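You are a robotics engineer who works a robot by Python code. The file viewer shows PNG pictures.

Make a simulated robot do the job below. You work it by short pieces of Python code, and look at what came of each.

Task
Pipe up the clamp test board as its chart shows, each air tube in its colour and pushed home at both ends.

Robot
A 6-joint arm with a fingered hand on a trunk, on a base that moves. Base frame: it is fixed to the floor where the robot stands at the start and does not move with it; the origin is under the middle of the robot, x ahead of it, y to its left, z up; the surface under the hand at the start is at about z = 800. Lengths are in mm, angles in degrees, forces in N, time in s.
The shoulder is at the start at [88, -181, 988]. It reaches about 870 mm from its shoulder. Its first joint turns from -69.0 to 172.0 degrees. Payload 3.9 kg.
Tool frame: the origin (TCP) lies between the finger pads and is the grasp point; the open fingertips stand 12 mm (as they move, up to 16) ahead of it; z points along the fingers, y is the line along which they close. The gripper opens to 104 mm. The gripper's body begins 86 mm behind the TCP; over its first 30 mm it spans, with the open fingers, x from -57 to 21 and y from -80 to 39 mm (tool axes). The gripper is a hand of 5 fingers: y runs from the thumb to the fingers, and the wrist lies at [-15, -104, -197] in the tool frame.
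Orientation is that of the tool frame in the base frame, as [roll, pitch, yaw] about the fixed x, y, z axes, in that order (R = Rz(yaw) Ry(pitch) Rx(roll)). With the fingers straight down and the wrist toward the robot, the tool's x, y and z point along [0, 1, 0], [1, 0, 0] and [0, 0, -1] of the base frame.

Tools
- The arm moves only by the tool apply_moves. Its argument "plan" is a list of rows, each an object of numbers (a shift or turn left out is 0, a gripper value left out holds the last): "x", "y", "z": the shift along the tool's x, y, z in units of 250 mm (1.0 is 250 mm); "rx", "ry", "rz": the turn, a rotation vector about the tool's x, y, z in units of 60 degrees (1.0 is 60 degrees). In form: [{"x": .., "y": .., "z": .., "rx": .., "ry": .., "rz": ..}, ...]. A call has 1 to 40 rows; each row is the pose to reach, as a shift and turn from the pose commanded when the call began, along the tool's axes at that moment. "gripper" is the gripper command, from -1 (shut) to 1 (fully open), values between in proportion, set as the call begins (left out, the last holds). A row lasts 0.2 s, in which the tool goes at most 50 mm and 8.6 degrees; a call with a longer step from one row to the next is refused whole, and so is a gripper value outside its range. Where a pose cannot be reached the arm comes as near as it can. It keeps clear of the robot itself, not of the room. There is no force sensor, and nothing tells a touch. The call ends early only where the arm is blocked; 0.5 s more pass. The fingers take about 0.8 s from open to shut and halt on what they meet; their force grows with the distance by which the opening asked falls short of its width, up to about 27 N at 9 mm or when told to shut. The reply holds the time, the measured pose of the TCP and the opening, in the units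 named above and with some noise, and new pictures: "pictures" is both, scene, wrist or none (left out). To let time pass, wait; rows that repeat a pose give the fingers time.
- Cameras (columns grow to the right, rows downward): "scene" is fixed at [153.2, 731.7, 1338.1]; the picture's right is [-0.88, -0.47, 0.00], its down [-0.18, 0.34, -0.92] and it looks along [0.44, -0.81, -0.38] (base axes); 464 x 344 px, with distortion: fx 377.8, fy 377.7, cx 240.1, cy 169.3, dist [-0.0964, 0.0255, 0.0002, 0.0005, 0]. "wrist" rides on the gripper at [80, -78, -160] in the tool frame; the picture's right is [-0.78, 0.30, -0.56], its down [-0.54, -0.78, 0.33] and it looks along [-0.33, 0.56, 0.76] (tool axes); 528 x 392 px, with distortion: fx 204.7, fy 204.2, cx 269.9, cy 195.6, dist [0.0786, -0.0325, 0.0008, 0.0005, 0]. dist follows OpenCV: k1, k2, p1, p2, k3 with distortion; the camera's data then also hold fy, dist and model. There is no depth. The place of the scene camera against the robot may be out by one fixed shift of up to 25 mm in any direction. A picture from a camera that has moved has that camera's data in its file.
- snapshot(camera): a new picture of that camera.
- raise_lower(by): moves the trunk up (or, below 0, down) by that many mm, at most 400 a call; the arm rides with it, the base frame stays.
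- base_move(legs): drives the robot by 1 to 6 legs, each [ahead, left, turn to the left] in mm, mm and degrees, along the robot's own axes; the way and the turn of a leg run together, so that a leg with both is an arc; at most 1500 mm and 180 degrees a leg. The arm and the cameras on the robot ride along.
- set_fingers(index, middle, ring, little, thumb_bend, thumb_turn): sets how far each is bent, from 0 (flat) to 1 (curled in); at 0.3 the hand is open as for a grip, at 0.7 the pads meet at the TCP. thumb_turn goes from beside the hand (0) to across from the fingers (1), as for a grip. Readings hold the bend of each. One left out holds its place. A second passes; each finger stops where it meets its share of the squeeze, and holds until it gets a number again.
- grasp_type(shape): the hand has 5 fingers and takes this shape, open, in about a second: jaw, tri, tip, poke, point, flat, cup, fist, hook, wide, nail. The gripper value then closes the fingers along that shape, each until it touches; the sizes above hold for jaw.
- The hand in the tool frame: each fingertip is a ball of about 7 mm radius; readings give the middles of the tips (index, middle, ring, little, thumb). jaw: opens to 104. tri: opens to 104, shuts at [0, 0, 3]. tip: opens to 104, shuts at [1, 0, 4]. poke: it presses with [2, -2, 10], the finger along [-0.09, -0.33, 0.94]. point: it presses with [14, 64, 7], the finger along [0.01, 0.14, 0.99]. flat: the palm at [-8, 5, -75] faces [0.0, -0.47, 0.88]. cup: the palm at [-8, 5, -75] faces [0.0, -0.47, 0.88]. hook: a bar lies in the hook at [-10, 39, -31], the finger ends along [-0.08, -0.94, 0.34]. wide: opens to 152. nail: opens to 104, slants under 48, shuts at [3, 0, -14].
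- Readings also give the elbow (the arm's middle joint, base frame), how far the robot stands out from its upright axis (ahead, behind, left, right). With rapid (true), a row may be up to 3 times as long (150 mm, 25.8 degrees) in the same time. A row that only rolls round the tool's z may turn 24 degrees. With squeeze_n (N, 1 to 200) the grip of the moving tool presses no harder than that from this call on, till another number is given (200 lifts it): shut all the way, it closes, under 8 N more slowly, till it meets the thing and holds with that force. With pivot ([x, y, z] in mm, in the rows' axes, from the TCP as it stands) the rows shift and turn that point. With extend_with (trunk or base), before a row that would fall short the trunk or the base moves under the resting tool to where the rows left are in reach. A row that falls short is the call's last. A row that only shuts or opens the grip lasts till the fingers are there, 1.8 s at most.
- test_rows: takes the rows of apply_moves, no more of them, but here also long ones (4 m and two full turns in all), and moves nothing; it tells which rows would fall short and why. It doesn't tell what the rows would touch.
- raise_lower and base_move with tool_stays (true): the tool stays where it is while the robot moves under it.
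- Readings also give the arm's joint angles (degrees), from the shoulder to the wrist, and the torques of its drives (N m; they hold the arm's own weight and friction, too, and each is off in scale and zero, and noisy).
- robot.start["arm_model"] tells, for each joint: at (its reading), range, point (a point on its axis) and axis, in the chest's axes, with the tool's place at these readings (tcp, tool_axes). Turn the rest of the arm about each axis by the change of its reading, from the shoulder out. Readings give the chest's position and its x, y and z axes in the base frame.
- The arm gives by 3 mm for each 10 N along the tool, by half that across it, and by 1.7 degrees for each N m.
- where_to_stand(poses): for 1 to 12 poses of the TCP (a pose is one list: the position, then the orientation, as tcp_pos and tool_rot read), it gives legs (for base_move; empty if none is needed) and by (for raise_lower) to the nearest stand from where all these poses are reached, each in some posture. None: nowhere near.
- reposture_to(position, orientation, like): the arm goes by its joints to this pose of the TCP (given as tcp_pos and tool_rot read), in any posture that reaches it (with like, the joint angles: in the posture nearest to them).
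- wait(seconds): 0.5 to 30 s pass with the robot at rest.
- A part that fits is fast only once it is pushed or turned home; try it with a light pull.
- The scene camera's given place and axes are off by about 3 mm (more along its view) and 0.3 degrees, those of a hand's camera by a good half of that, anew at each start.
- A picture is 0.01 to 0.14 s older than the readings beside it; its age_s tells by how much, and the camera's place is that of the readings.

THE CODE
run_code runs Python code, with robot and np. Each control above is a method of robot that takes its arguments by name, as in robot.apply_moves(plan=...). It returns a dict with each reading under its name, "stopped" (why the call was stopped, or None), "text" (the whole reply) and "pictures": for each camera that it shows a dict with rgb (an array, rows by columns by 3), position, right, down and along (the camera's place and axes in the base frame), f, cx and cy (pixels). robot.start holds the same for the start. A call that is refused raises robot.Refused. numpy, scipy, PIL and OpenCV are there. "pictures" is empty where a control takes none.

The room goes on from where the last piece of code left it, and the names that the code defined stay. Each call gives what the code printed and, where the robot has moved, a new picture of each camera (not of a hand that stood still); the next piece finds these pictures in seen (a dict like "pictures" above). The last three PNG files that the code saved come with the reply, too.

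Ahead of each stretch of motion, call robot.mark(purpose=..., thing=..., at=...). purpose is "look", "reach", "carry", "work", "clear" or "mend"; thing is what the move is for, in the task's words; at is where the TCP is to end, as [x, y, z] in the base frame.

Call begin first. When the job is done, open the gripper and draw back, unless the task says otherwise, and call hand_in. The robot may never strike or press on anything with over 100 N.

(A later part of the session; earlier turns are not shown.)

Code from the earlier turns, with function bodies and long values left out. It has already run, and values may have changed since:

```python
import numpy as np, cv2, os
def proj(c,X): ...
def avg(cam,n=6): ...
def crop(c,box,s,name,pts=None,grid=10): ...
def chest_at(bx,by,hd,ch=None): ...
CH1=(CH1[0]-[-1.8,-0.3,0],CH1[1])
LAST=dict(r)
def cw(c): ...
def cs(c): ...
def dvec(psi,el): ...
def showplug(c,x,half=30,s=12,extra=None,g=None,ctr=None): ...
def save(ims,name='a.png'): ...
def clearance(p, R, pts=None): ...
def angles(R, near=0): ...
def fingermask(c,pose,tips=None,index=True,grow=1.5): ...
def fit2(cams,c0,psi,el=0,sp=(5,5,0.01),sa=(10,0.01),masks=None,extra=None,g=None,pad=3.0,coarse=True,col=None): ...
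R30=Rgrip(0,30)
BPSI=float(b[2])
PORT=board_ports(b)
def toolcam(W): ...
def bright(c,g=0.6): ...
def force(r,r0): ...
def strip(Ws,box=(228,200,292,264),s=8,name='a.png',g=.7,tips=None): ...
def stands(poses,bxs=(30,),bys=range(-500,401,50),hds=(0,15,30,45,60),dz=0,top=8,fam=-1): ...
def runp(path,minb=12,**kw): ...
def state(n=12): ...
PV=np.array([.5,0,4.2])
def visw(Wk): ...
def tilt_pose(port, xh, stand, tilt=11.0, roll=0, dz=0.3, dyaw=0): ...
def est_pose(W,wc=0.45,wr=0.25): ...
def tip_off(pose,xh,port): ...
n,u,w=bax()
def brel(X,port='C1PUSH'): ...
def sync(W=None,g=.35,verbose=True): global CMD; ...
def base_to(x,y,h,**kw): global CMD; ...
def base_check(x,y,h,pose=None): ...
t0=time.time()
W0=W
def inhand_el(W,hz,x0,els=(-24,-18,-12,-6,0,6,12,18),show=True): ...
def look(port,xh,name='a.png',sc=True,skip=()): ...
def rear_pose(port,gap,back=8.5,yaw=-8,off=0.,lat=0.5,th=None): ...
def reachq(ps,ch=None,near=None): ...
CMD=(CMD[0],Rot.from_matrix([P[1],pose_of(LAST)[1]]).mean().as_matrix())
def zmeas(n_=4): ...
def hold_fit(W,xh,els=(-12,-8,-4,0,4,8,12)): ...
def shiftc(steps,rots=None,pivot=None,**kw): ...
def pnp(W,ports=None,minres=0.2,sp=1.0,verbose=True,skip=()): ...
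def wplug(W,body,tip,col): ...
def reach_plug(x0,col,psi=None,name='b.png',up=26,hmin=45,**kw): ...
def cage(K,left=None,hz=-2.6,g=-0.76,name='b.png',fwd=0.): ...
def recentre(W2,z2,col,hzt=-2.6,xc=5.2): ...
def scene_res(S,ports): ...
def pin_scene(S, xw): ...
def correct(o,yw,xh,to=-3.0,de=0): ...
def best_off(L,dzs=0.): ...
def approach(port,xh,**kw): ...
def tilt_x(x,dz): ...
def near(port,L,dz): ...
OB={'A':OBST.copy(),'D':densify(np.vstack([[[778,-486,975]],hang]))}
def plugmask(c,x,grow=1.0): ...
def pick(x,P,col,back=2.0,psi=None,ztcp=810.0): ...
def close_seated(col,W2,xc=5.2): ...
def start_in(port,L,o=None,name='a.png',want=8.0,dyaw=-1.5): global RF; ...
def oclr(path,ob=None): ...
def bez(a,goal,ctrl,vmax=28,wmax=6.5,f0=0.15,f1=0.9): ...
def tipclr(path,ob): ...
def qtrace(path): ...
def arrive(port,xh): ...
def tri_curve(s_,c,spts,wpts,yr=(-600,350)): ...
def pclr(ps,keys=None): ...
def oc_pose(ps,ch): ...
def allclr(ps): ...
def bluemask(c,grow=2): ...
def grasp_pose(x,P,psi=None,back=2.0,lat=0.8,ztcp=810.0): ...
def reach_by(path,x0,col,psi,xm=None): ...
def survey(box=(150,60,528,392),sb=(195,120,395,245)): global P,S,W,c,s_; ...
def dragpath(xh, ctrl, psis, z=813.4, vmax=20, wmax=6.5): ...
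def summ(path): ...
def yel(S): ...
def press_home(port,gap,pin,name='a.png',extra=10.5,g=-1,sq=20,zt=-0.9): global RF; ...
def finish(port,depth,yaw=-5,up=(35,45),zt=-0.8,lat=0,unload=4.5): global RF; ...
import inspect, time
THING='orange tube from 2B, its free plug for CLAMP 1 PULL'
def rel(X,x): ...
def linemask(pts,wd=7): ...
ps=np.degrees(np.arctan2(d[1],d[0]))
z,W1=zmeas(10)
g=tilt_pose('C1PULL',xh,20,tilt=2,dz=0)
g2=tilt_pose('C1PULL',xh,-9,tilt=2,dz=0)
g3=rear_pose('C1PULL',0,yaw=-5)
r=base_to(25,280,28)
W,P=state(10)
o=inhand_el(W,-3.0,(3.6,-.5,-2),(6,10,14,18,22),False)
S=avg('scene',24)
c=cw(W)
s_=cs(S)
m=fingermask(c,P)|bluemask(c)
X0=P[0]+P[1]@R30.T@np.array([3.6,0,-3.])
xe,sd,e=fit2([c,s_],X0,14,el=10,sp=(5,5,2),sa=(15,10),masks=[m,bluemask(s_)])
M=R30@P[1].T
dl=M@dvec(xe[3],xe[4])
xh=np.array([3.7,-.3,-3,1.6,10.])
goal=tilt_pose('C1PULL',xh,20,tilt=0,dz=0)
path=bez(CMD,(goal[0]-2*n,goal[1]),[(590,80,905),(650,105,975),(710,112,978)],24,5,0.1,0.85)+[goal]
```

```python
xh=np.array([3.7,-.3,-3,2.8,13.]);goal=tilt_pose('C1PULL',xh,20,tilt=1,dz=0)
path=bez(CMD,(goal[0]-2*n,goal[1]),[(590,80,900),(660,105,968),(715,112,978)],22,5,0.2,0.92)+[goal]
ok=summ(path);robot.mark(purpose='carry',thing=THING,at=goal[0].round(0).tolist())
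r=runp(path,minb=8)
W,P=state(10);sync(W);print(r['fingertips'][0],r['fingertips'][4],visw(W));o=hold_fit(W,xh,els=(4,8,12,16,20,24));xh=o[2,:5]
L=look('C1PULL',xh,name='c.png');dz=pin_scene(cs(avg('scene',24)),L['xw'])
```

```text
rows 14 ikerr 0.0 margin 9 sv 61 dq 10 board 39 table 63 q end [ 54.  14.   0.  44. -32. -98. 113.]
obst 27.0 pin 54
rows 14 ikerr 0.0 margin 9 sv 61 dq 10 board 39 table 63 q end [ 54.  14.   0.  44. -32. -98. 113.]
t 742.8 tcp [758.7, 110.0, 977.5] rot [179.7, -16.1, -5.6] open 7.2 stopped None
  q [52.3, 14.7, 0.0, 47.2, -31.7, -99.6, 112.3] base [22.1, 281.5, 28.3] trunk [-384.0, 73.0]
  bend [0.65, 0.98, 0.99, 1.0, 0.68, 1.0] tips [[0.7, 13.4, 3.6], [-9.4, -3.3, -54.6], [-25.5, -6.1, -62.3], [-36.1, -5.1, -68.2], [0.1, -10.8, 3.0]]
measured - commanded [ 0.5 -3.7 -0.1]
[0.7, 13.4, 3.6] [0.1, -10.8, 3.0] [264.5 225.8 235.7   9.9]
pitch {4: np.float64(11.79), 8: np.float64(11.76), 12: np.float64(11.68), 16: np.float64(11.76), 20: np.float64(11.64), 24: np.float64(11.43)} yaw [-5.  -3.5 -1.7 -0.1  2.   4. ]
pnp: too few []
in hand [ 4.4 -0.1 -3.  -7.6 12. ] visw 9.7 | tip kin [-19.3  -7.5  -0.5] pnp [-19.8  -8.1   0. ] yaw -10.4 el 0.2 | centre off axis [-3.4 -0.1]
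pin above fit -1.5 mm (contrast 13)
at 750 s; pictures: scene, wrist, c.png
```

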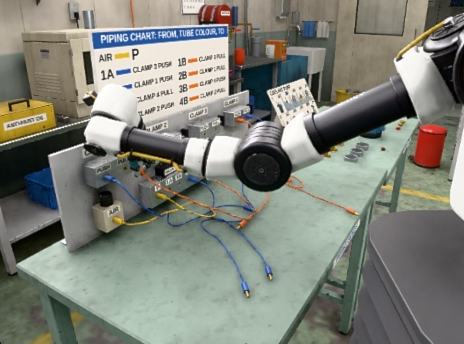

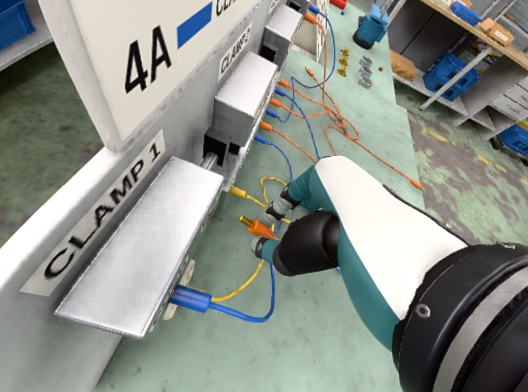

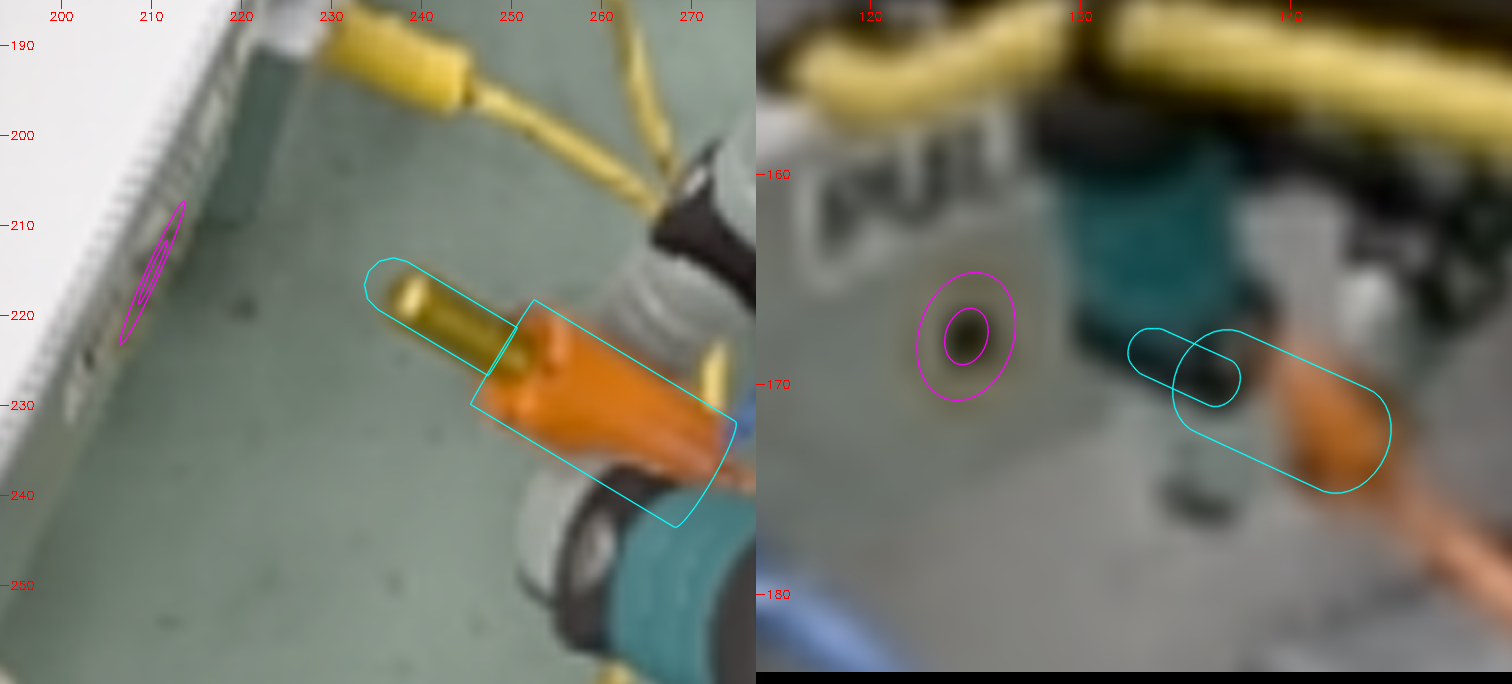

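```python
W,P=state(14);c=cw(W);S=avg('scene',30);s_=cs(S);ct=toolcam(W)
m=fingermask(ct,(np.zeros(3),R30),None,grow=1.0)|linemask([(272,222),(273,232),(277,235)],5)
ims=[]
for el in (16,24,32,40,48):
    x,sd,e=fit2([ct],[3.7,-.3,-3],0,el,sp=(6,3,.1),sa=(12,.3),masks=[m]);print(el,x,'%.2f'%e);ims.append(showplug(bright(ct,.8),x,26,7,ctr=(256,228)))
save(ims,'a.png')
save([crop(bright(s_,.8),(115,150,175,200),16,None,None,10),crop(bright(W,.8),(225,200,285,250),16,None,None,10)],'b.png')
crop(bright(s_,.85),(110,140,370,310),5.5,'c.png',None,10)
```

```text
16 [  2.7   0.4  -3.  -11.3  16.1] 10.21
24 [ 2.6  0.5 -3.  -7.7 24.1] 9.48
32 [ 2.7  0.4 -3.  -3.3 32.1] 8.63
40 [ 3.2  0.2 -3.   2.1 40. ] 7.83
48 [ 4.3 -0.2 -3.   8.5 47.7] 8.94
at 755 s; pictures: a.png, b.png, c.png
```

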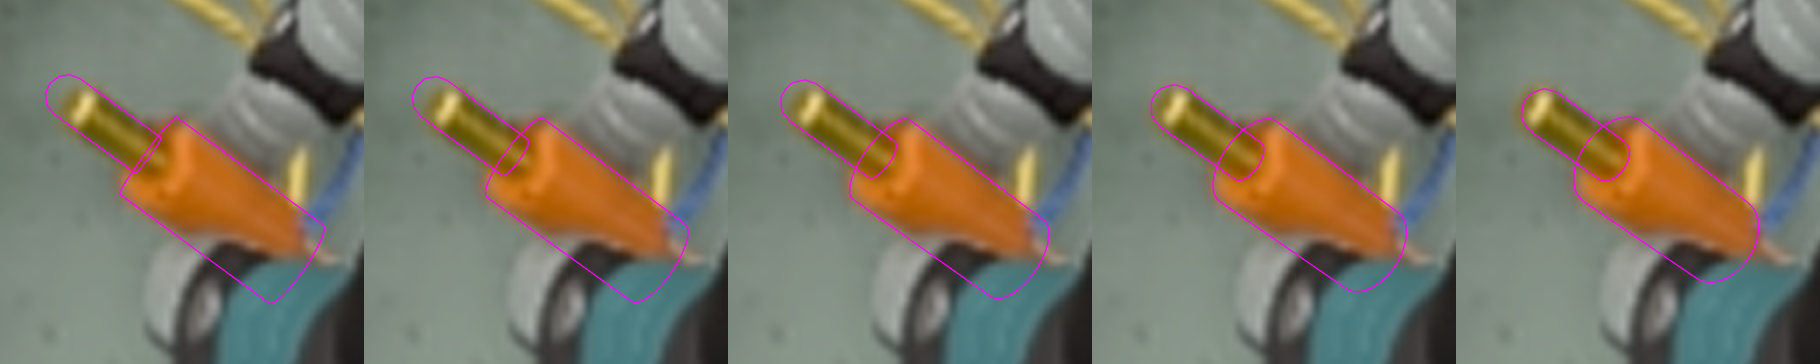

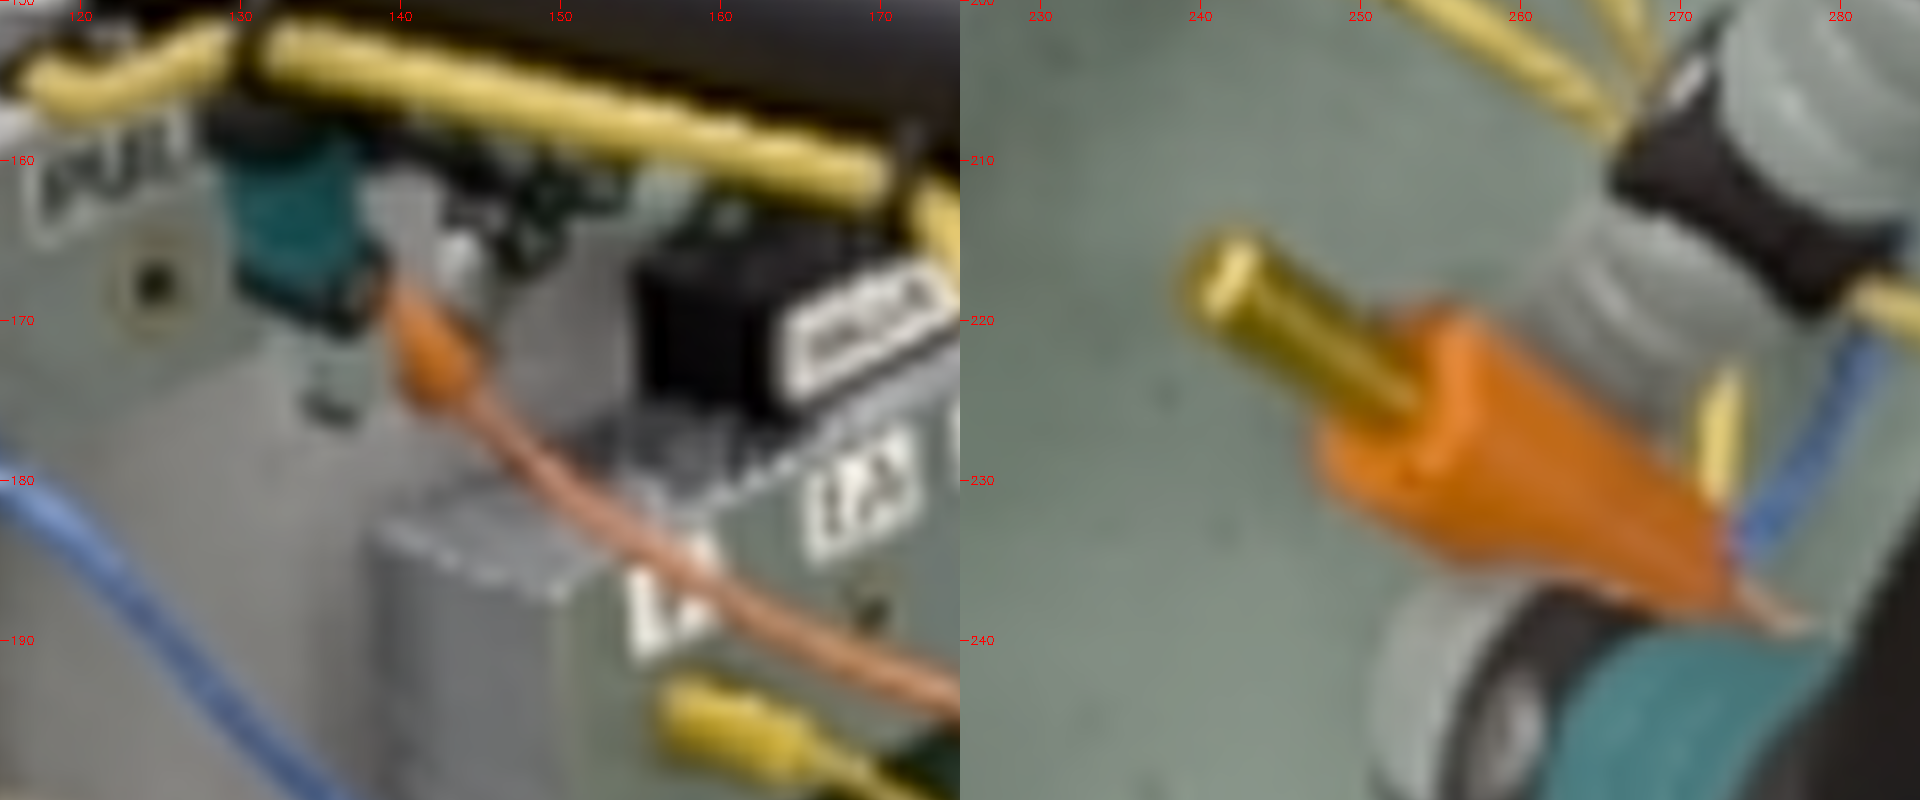

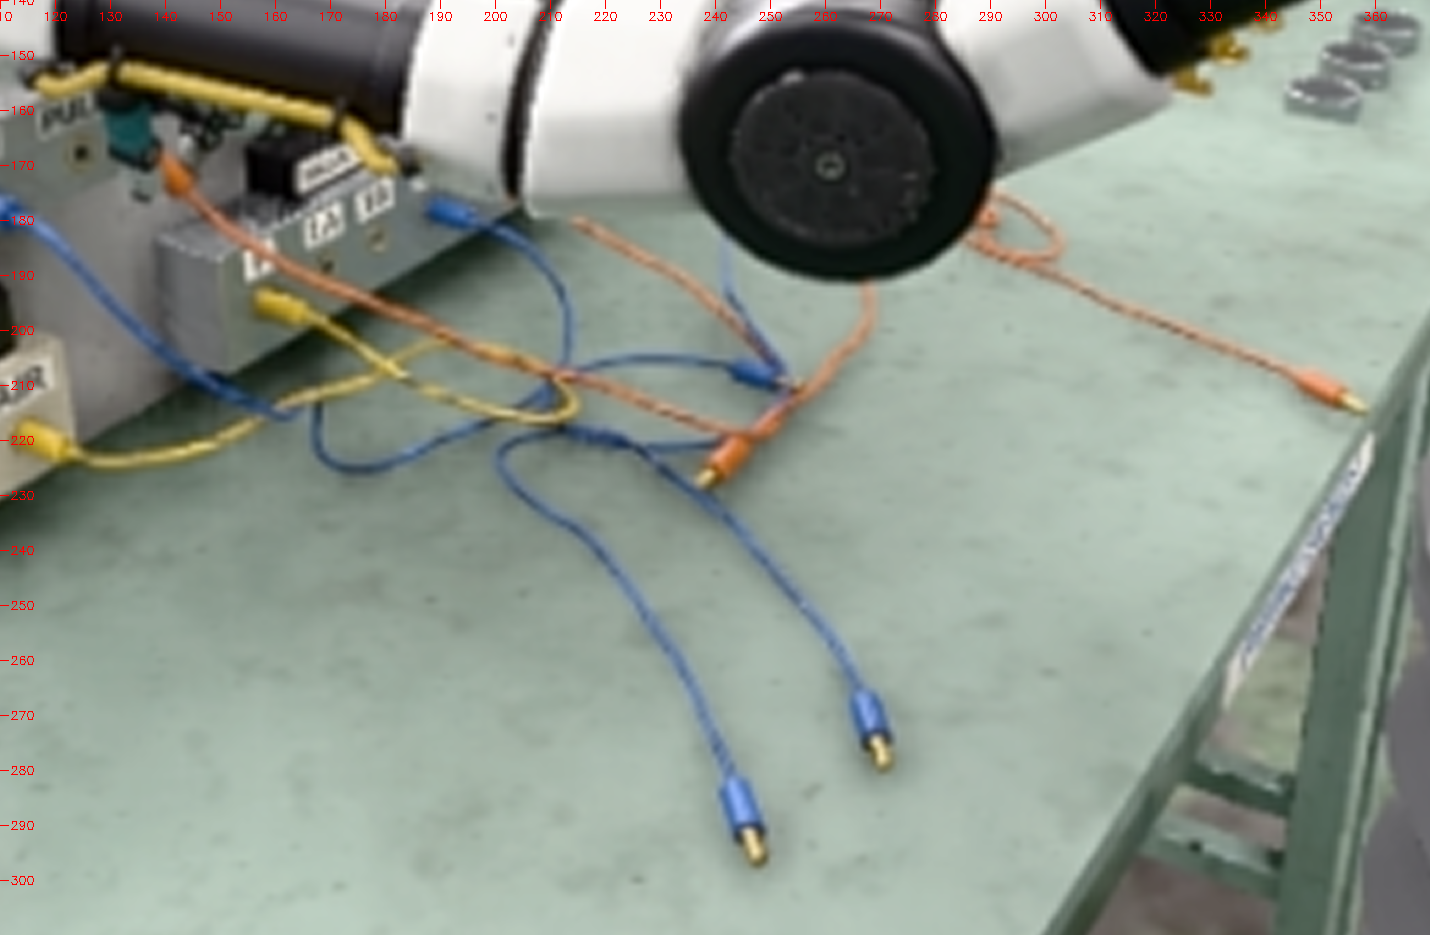

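```python
W0=W;t0=robot.snapshot(camera='wrist')['time_s']
W,P=state(12);S=avg('scene',24);t1=robot.snapshot(camera='wrist')['time_s'];print(t0,t1,LAST['fingertips'][0],LAST['fingertips'][4])
c=cw(W);s_=cs(S);ct=toolcam(W);ps=est_pose(W)
m=fingermask(ct,(np.zeros(3),R30),None,grow=1.0)|linemask([(272,222),(273,232),(277,235)],5)
ims=[];ims2=[]
for hz in (-4.5,-3,-1.5):
    x,sd,e=fit2([ct],[3.2,.2,hz],2,40,sp=(6,3,.1),sa=(12,8),masks=[m]);o,yw,el=tip_off(ps,x,'C1PULL');print(x,sd,'%.2f'%e,'tip',o,'yaw %.1f el %.1f'%(yw,el))
    M=ps[1]@R30.T;X=ps[0]+M@x[:3];d=M@dvec(x[3],x[4]);xw=np.r_[X,np.degrees(np.arctan2(d[1],d[0])),np.degrees(np.arcsin(d[2]))]
    ims.append(showplug(bright(ct,.8),x,26,10,ctr=(256,228)));ims2.append(showplug(bright(s_,.8),xw,16,18,ctr=(136,167),extra=proj(s_,[PORT['C1PULL']])))
save(ims,'a.png');save(ims2,'b.png');strip([W0,W],box=(222,204,286,264),s=8,name='c.png');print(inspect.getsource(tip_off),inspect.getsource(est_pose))
```

```text
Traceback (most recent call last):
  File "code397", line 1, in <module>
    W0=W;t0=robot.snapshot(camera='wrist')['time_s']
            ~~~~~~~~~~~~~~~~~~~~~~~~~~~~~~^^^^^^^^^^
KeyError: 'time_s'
at 758 s; pictures: none, as the robot has not moved
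```

```python
W0=W
W,P=state(12);S=avg('scene',24)
c=cw(W);s_=cs(S);ct=toolcam(W);ps=est_pose(W)
m=fingermask(ct,(np.zeros(3),R30),None,grow=1.0)|linemask([(272,222),(273,232),(277,235)],5)
ims=[];ims2=[]
for hz in (-4.5,-3,-1.5):
    x,sd,e=fit2([ct],[3.2,.2,hz],2,40,sp=(6,3,.1),sa=(12,8),masks=[m]);o,yw,el=tip_off(ps,x,'C1PULL');print(x,sd,'%.2f'%e,'tip',o,'yaw %.1f el %.1f'%(yw,el))
    M=ps[1]@R30.T;X=ps[0]+M@x[:3];d=M@dvec(x[3],x[4]);xw=np.r_[X,np.degrees(np.arctan2(d[1],d[0])),np.degrees(np.arcsin(d[2]))]
    ims.append(showplug(bright(ct,.8),x,26,10,ctr=(256,228)));ims2.append(showplug(bright(s_,.8),xw,16,18,ctr=(136,167),extra=proj(s_,[PORT['C1PULL']])))
save(ims,'a.png');save(ims2,'b.png');strip([W0,W],box=(222,204,286,264),s=8,name='c.png');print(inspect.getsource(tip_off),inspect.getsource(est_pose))
```

```text
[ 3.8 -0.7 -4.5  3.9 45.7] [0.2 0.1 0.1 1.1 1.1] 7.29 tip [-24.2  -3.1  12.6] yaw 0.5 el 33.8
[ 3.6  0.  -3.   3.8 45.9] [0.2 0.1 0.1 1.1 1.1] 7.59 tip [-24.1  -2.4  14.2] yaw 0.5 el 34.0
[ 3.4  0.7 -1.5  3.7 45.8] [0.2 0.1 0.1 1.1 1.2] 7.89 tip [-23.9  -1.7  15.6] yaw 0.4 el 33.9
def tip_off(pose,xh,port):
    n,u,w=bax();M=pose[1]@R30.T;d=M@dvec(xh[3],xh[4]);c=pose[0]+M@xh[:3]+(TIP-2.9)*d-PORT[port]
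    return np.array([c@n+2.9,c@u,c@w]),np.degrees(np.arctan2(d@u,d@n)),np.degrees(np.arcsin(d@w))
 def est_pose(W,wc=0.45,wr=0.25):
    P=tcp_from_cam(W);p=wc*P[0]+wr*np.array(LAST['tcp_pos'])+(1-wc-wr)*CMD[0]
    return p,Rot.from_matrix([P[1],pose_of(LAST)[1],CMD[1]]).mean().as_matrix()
at 763 s; pictures: a.png, b.png, c.png
```

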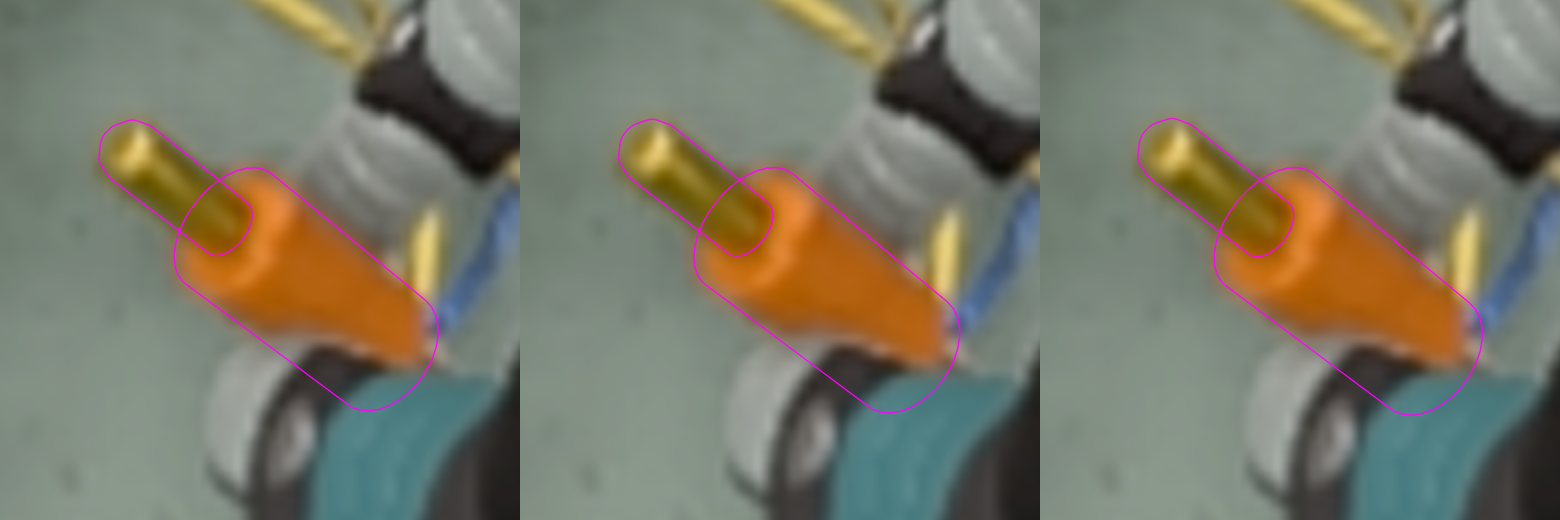

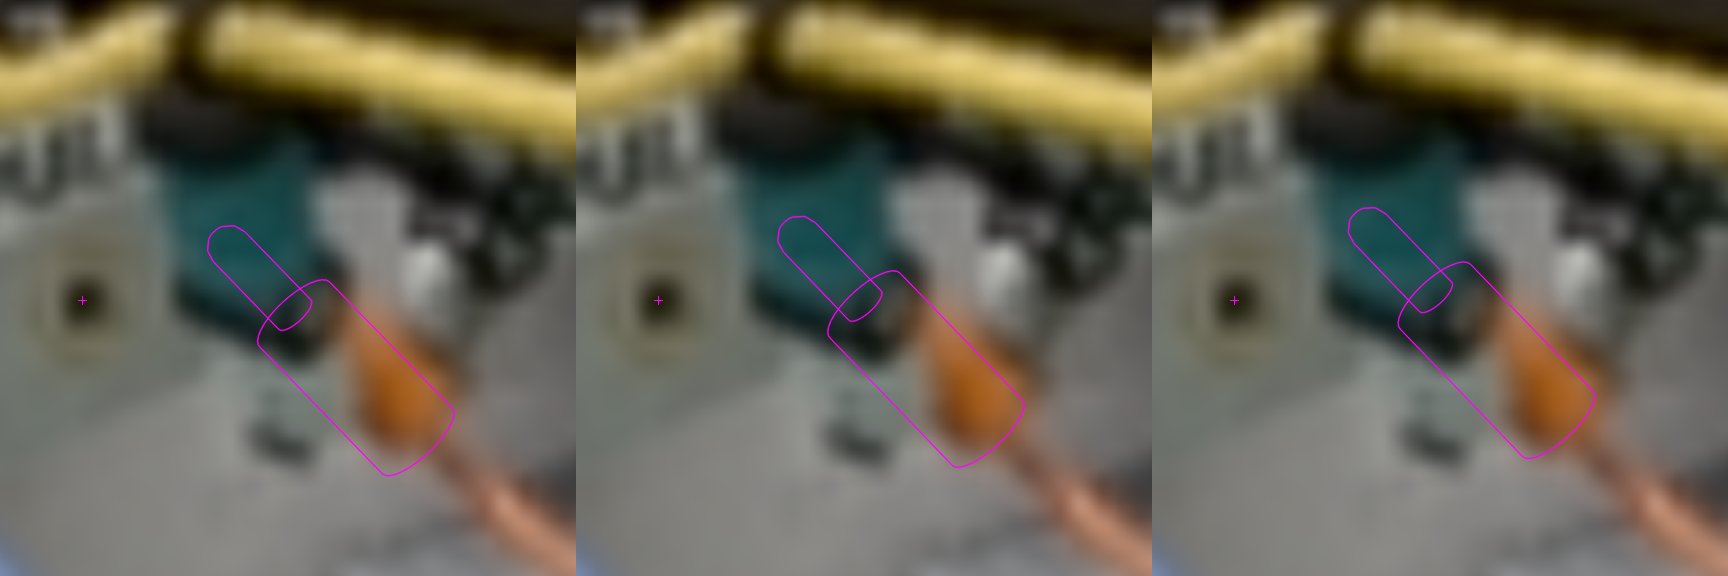

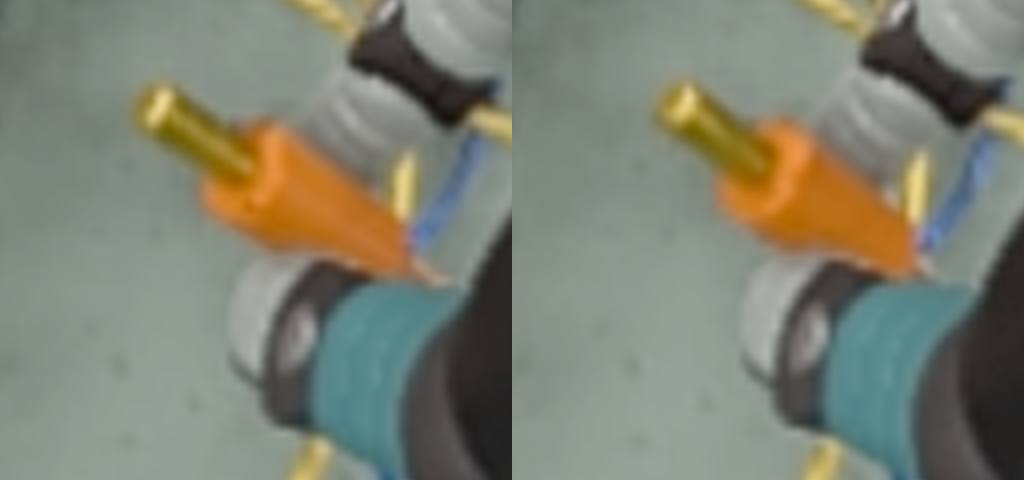

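```python
def tipfit(port,x0,nn=8,hz=None,scene=True,name='a.png',sel=8,xm=None):
    W,P=state(nn);ct=toolcam(W);ps=est_pose(W)
    M=R30@ps[1].T;a,b_=proj(ct,[M@(PORT[port]-ps[0]),M@(PORT[port]-10*n-ps[0])]);e_=(b_-a)/np.linalg.norm(b_-a)
    yy,xx=np.mgrid[:392,:528];mk=((xx-a[0])*e_[0]+(yy-a[1])*e_[1])<2.0
    m=fingermask(ct,(np.zeros(3),R30),None,grow=1.0)|mk
    if xm is not None:m=m|xm
    x,sd,e=fit2([ct],[x0[0],x0[1],x0[2] if hz is None else hz],x0[3],x0[4],sp=(6,3,.1),sa=(6,sel),masks=[m],coarse=False);o,yw,el=tip_off(ps,x,port)
    print('in hand',x,'e %.1f'%e,'tip',o,'yaw %.1f el %.1f'%(yw,el),'visw %.1f'%visw(W)[3],LAST['fingertips'][0],LAST['fingertips'][4])
    M=ps[1]@R30.T;X=ps[0]+M@x[:3];d=M@dvec(x[3],x[4]);xw=np.r_[X,np.degrees(np.arctan2(d[1],d[0])),np.degrees(np.arcsin(d[2]))]
    ring=PORT[port]+3.3*(np.outer(np.cos(np.arange(8)*np.pi/4),u)+np.outer(np.sin(np.arange(8)*np.pi/4),w))
    ims=[showplug(bright(ct,.8),x,28,12,ctr=(252,228),extra=proj(ct,(ring-ps[0])@M))]
    if scene:
        s_=cs(avg('scene',12));ctr=proj(s_,[PORT[port]-12*n])[0];ims+=[showplug(bright(s_,.8),xw,14,24,ctr=ctr,extra=proj(s_,[PORT[port]])),crop(bright(s_,.8),(ctr[0]-14,ctr[1]-14,ctr[0]+14,ctr[1]+14),24,None,None,0)]
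    save(ims,name);return dict(x=x,o=o,yaw=yw,el=el,W=W,xw=xw)
D=np.array([20.5,1.9,-17.5])
print([clearance(CMD[0]+(D[0]+k)*n+D[1]*u+D[2]*w,CMD[1]) for k in (0,8)])
robot.mark(purpose='work',thing='set the tip of the plug in port C1PULL',at=(CMD[0]+D).round(0).tolist())
r=shiftc([D*[.3,.45,.45],D*[.65,.85,.85],D*[.9,1,1],D]);RF=LAST
T=tipfit('C1PULL',[3.4,.7,-1.5,3.7,46])
```

```text
[(np.float64(19.364652278211594), np.float64(165.2617320835044)), (np.float64(11.36465227821164), np.float64(165.2617320835044))]
in hand [ 3.7  0.4 -1.5  8.5 48.2] e 8.5 tip [-4.4  2.3 -0.5] yaw 4.4 el 36.3 visw 9.4 [0.7, 13.4, 3.6] [0.1, -10.8, 3.0]
at 765 s; pictures: scene, wrist
```

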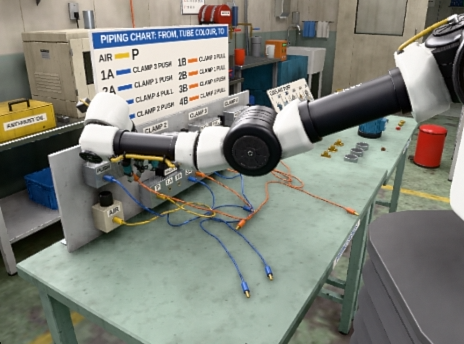

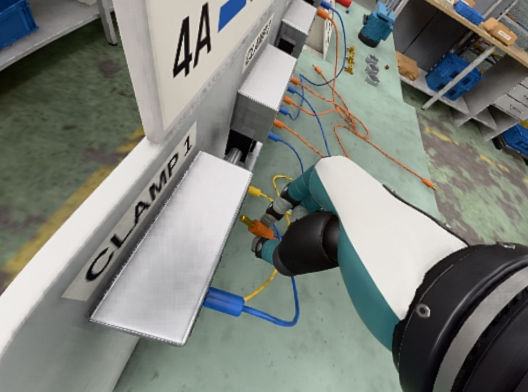

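```python
T=tipfit('C1PULL',T['x'],name='b.png')
import os;print(os.getcwd(),[(f,os.path.getmtime(f)) for f in ('a.png','b.png','c.png')])
```

```text
in hand [ 3.7  0.4 -1.5  8.4 47.7] e 9.0 tip [-4.2  2.3 -0.7] yaw 4.3 el 35.8 visw 9.5 [0.7, 13.4, 3.6] [0.1, -10.8, 3.0]
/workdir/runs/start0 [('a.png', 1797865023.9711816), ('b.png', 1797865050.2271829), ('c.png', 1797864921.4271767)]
at 765 s; pictures: none, as the robot has not moved
```

View /workdir/runs/start0/b.png

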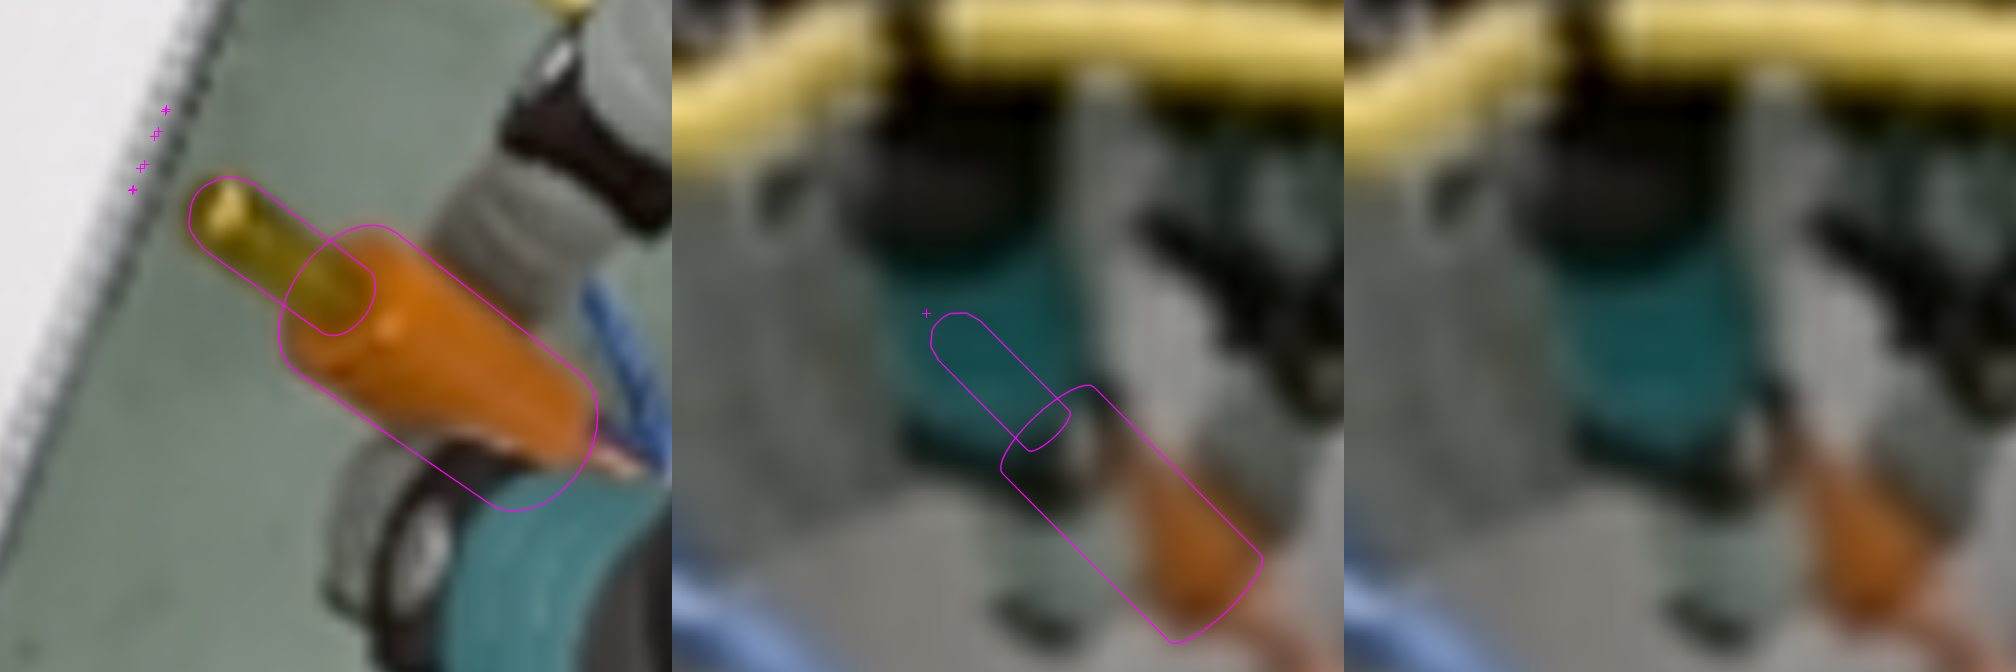

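```python
W,P=state(16);ps=est_pose(W);ct=toolcam(W);M=ps[1]@R30.T
print(P[0],LAST['tcp_pos'],CMD[0],ps[0])
ce=dict(ct);ce['position']=ps[0]+M@ct['position']
for k in ('right','down','along'):ce[k]=M@ct[k]
Xb=PORT['C1PUSH']-12.8*n
xb,sd,e=fit2([ce],Xb,BPSI,sp=(5,5,.01),sa=(2,.01),masks=[fingermask(ce,ps)]);print(xb,sd,e,brel(xb[:3],'C1PUSH'))
Xy=PORT['P']-12.8*n
save([showplug(bright(ce,.8),xb,36,10),showplug(bright(ce,.8),np.r_[Xb,BPSI,0],36,10)],'a.png')
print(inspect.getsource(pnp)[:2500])
crop(bright(ce,.8),(80,130,300,360),6,'b.png',proj(ce,[PORT['C1PULL'],PORT['C1PUSH'],PORT['P']]),10)
```

```text
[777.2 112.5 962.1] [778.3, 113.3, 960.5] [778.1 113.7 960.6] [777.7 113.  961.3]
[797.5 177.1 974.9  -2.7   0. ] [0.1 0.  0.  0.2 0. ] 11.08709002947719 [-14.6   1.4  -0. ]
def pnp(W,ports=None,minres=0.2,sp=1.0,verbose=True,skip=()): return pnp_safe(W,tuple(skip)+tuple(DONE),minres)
at 765 s; pictures: a.png, b.png
```

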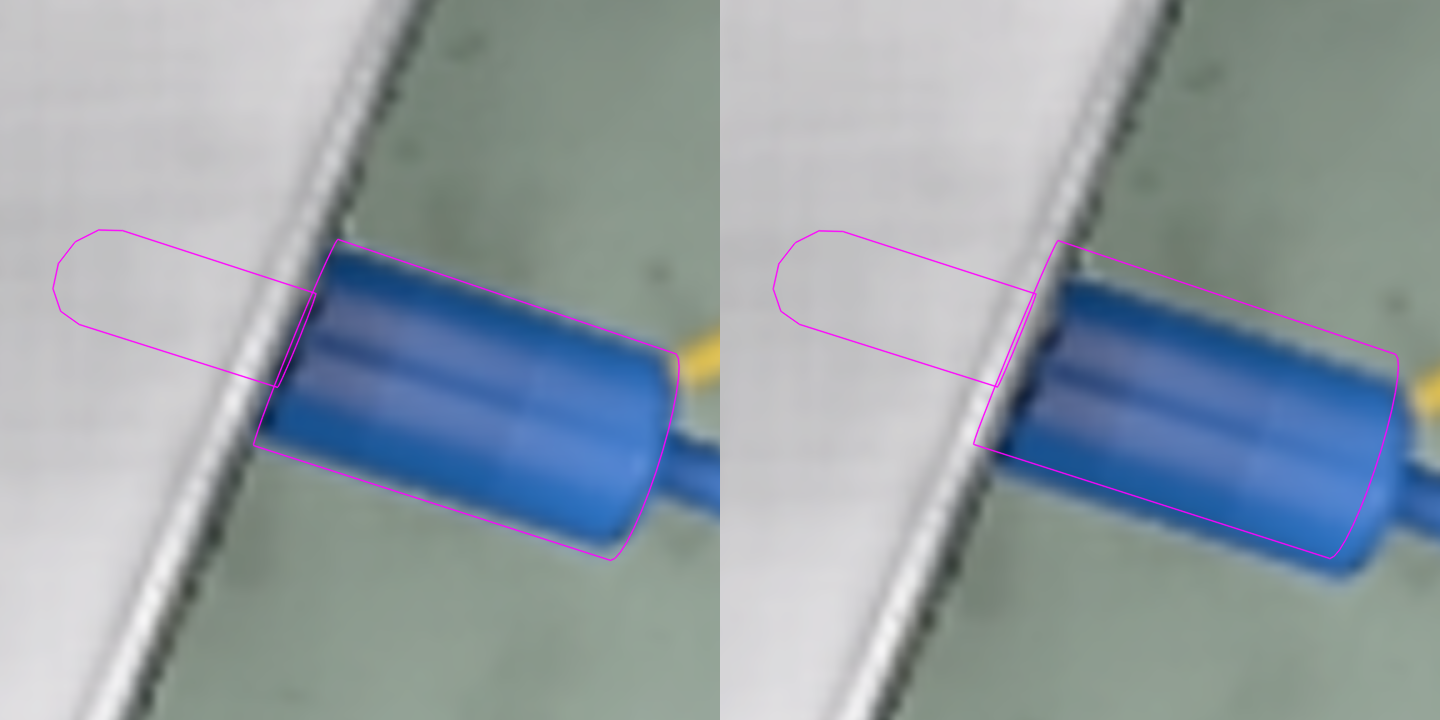

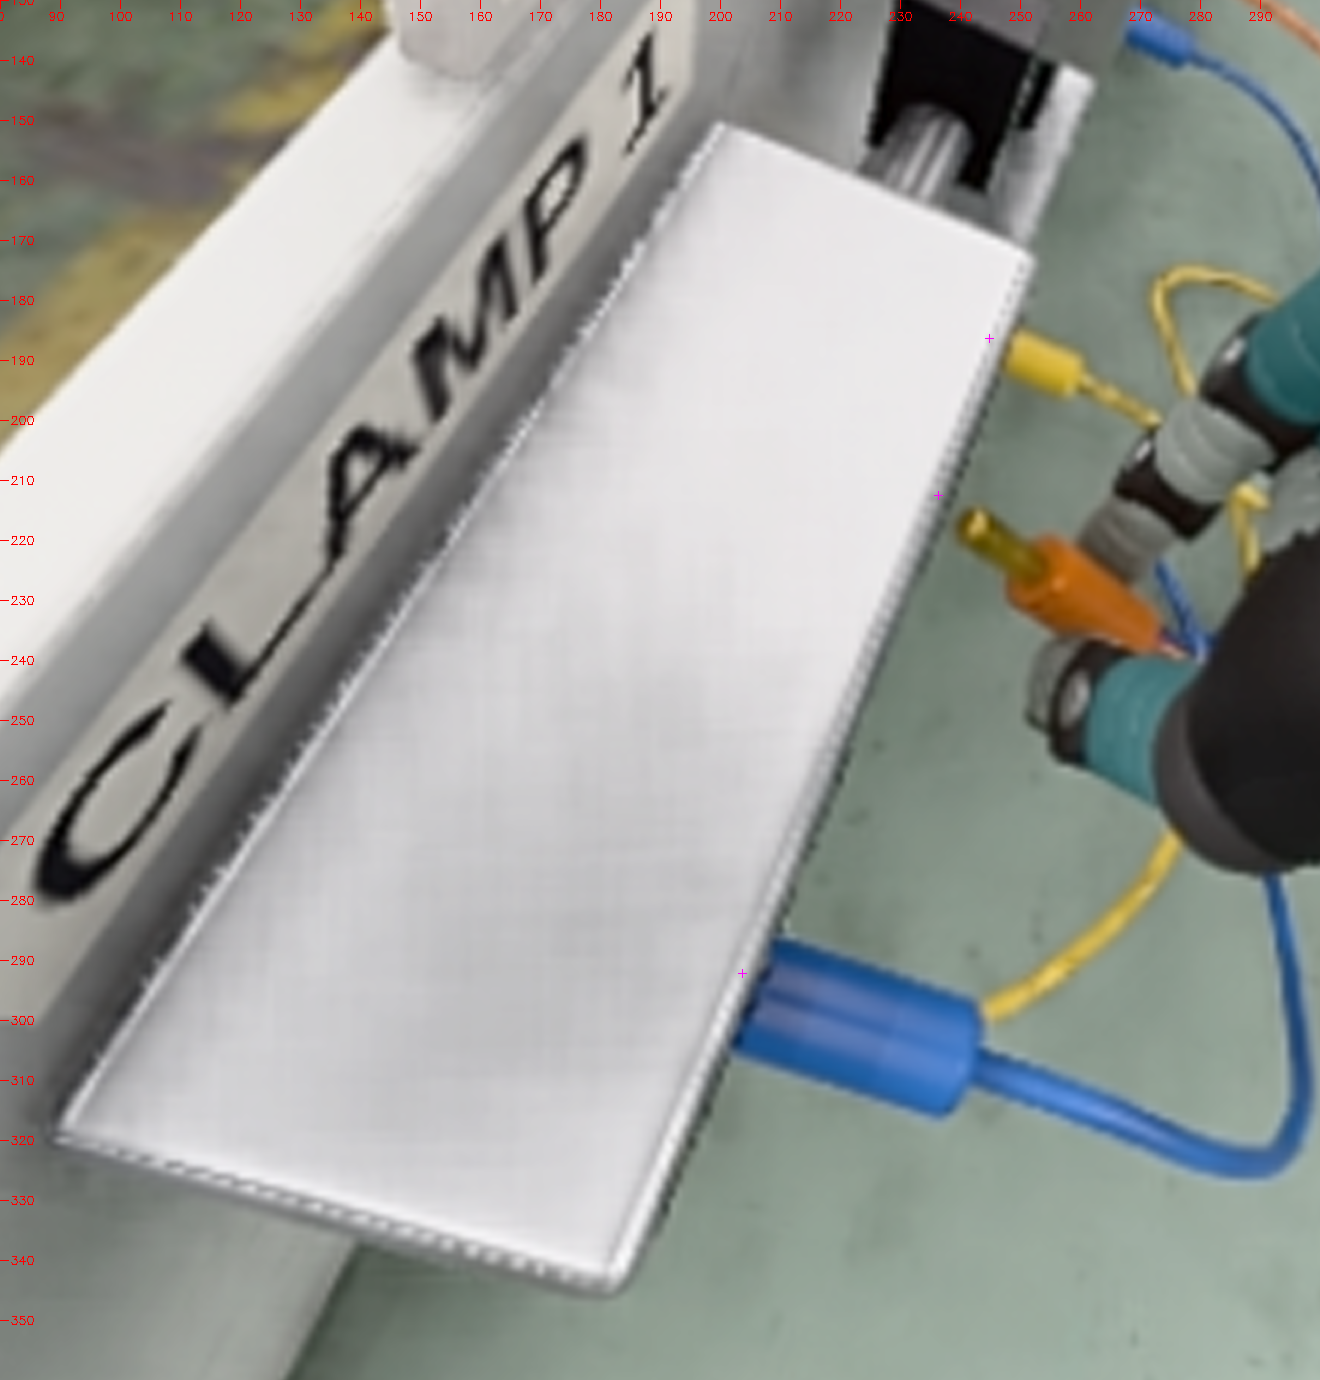

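```python
src=inspect.getsource(tipfit).replace("x,28,12,ctr","x,28,11,ctr").replace("xw,14,24,ctr","xw,14,22,ctr").replace("ctr[1]+14),24,","ctr[1]+14),22,").replace("ps=est_pose(W)\n","ps=est_pose(W);ps=(ps[0]+HOFF,ps[1])\n");exec(src)
HOFF=1.8*n-1.4*u
RF=LAST
r=shiftc([(1,-1,-1),(3,-1,-1),(4.6,-1,-.8),(6,-1,-.5)]);print('F',force(r,RF))
T=tipfit('C1PULL',T['x'],sel=5)
```

```text
F [-0.4  1.2  1.2]
in hand [ 3.8  0.4 -1.6 11.7 53.7] e 8.5 tip [ 3.1  0.4 -0.3] yaw 6.7 el 41.9 visw 9.2 [0.7, 13.4, 3.6] [0.1, -10.8, 3.0]
at 767 s; pictures: scene, wrist, a.png
```

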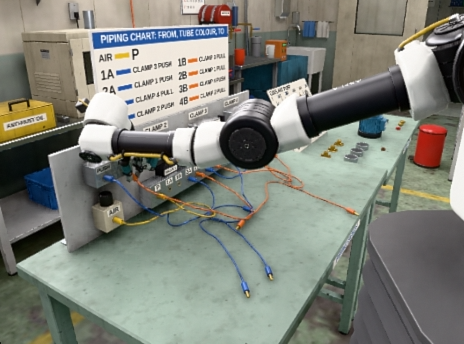

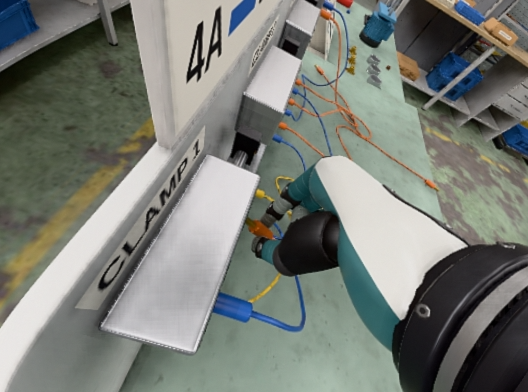

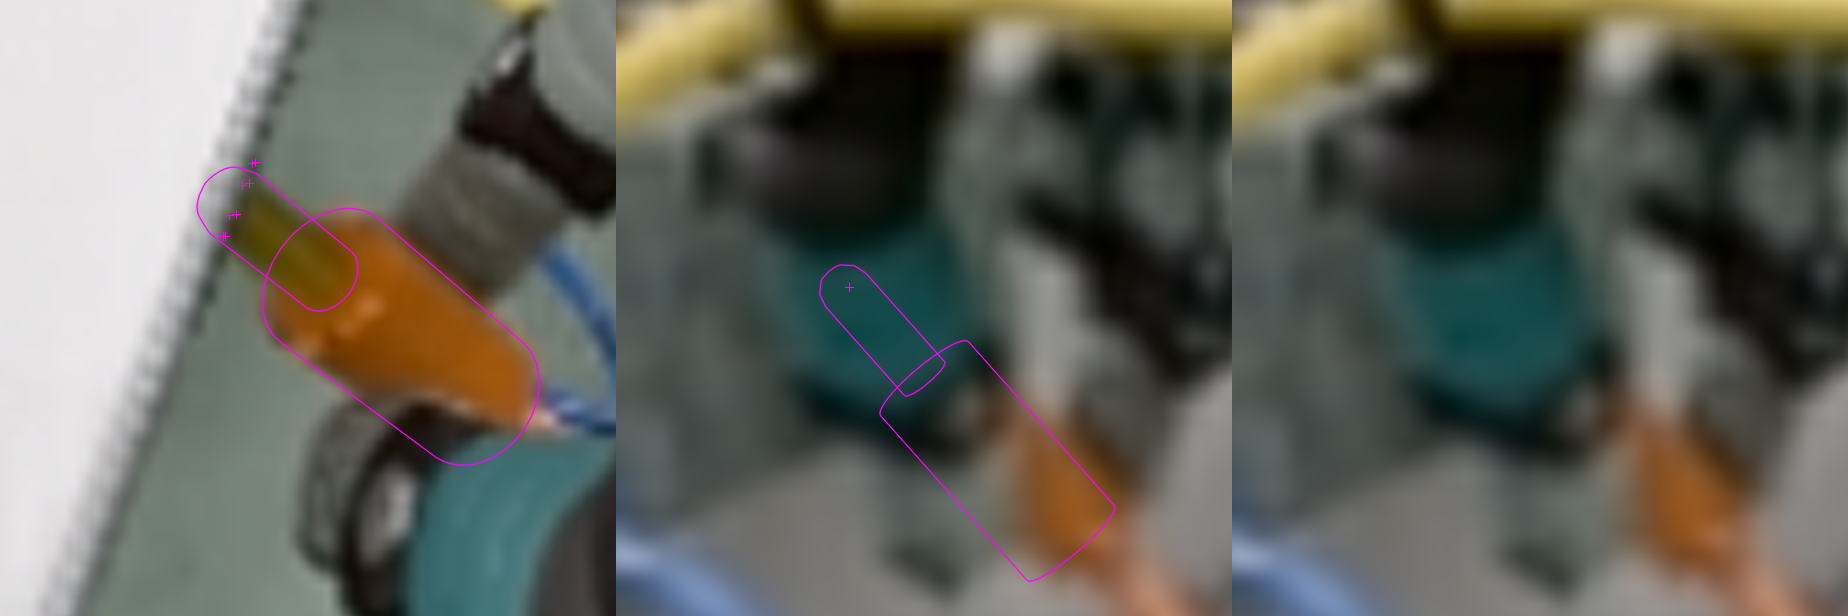

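```python
robot.mark(purpose='work',thing='level the plug in port C1PULL',at=(CMD[0]-5*n+17*w).round(0).tolist())
al=np.radians([42,37,31,25,19,13,8]);rad=np.array([27.9,27.7,27.4,27.1,26.8,26.3,25.6]);lat=np.linspace(0,1.8,7);pit=np.linspace(0,8,7)
pts=np.c_[-rad*np.cos(al),lat,-rad*np.sin(al)];pts-=pts[0];print(pts.round(1))
r=shiftc([tuple(k) for k in pts[1:]],[(0,k) for k in pit[1:]],PV);print('F',force(r,RF))
x0=T['x'].copy();x0[3]=3;x0[4]=12;x0[0]=4.2;x0[2]=-2.5
T=tipfit('C1PULL',x0,sel=6)
```

```text
[[ 0.   0.   0. ]
 [-1.4  0.3  2. ]
 [-2.8  0.6  4.6]
 [-3.8  0.9  7.2]
 [-4.6  1.2  9.9]
 [-4.9  1.5 12.8]
 [-4.6  1.8 15.1]]
F [-0.3  0.5  0.4]
in hand [  4.    0.6  -2.5 -12.   12. ] e 11.6 tip [ 3.6 -7.5  0.9] yaw -14.8 el 8.1 visw 9.1 [0.7, 13.4, 3.6] [0.1, -10.8, 3.0]
at 769 s; pictures: scene, wrist, a.png
```

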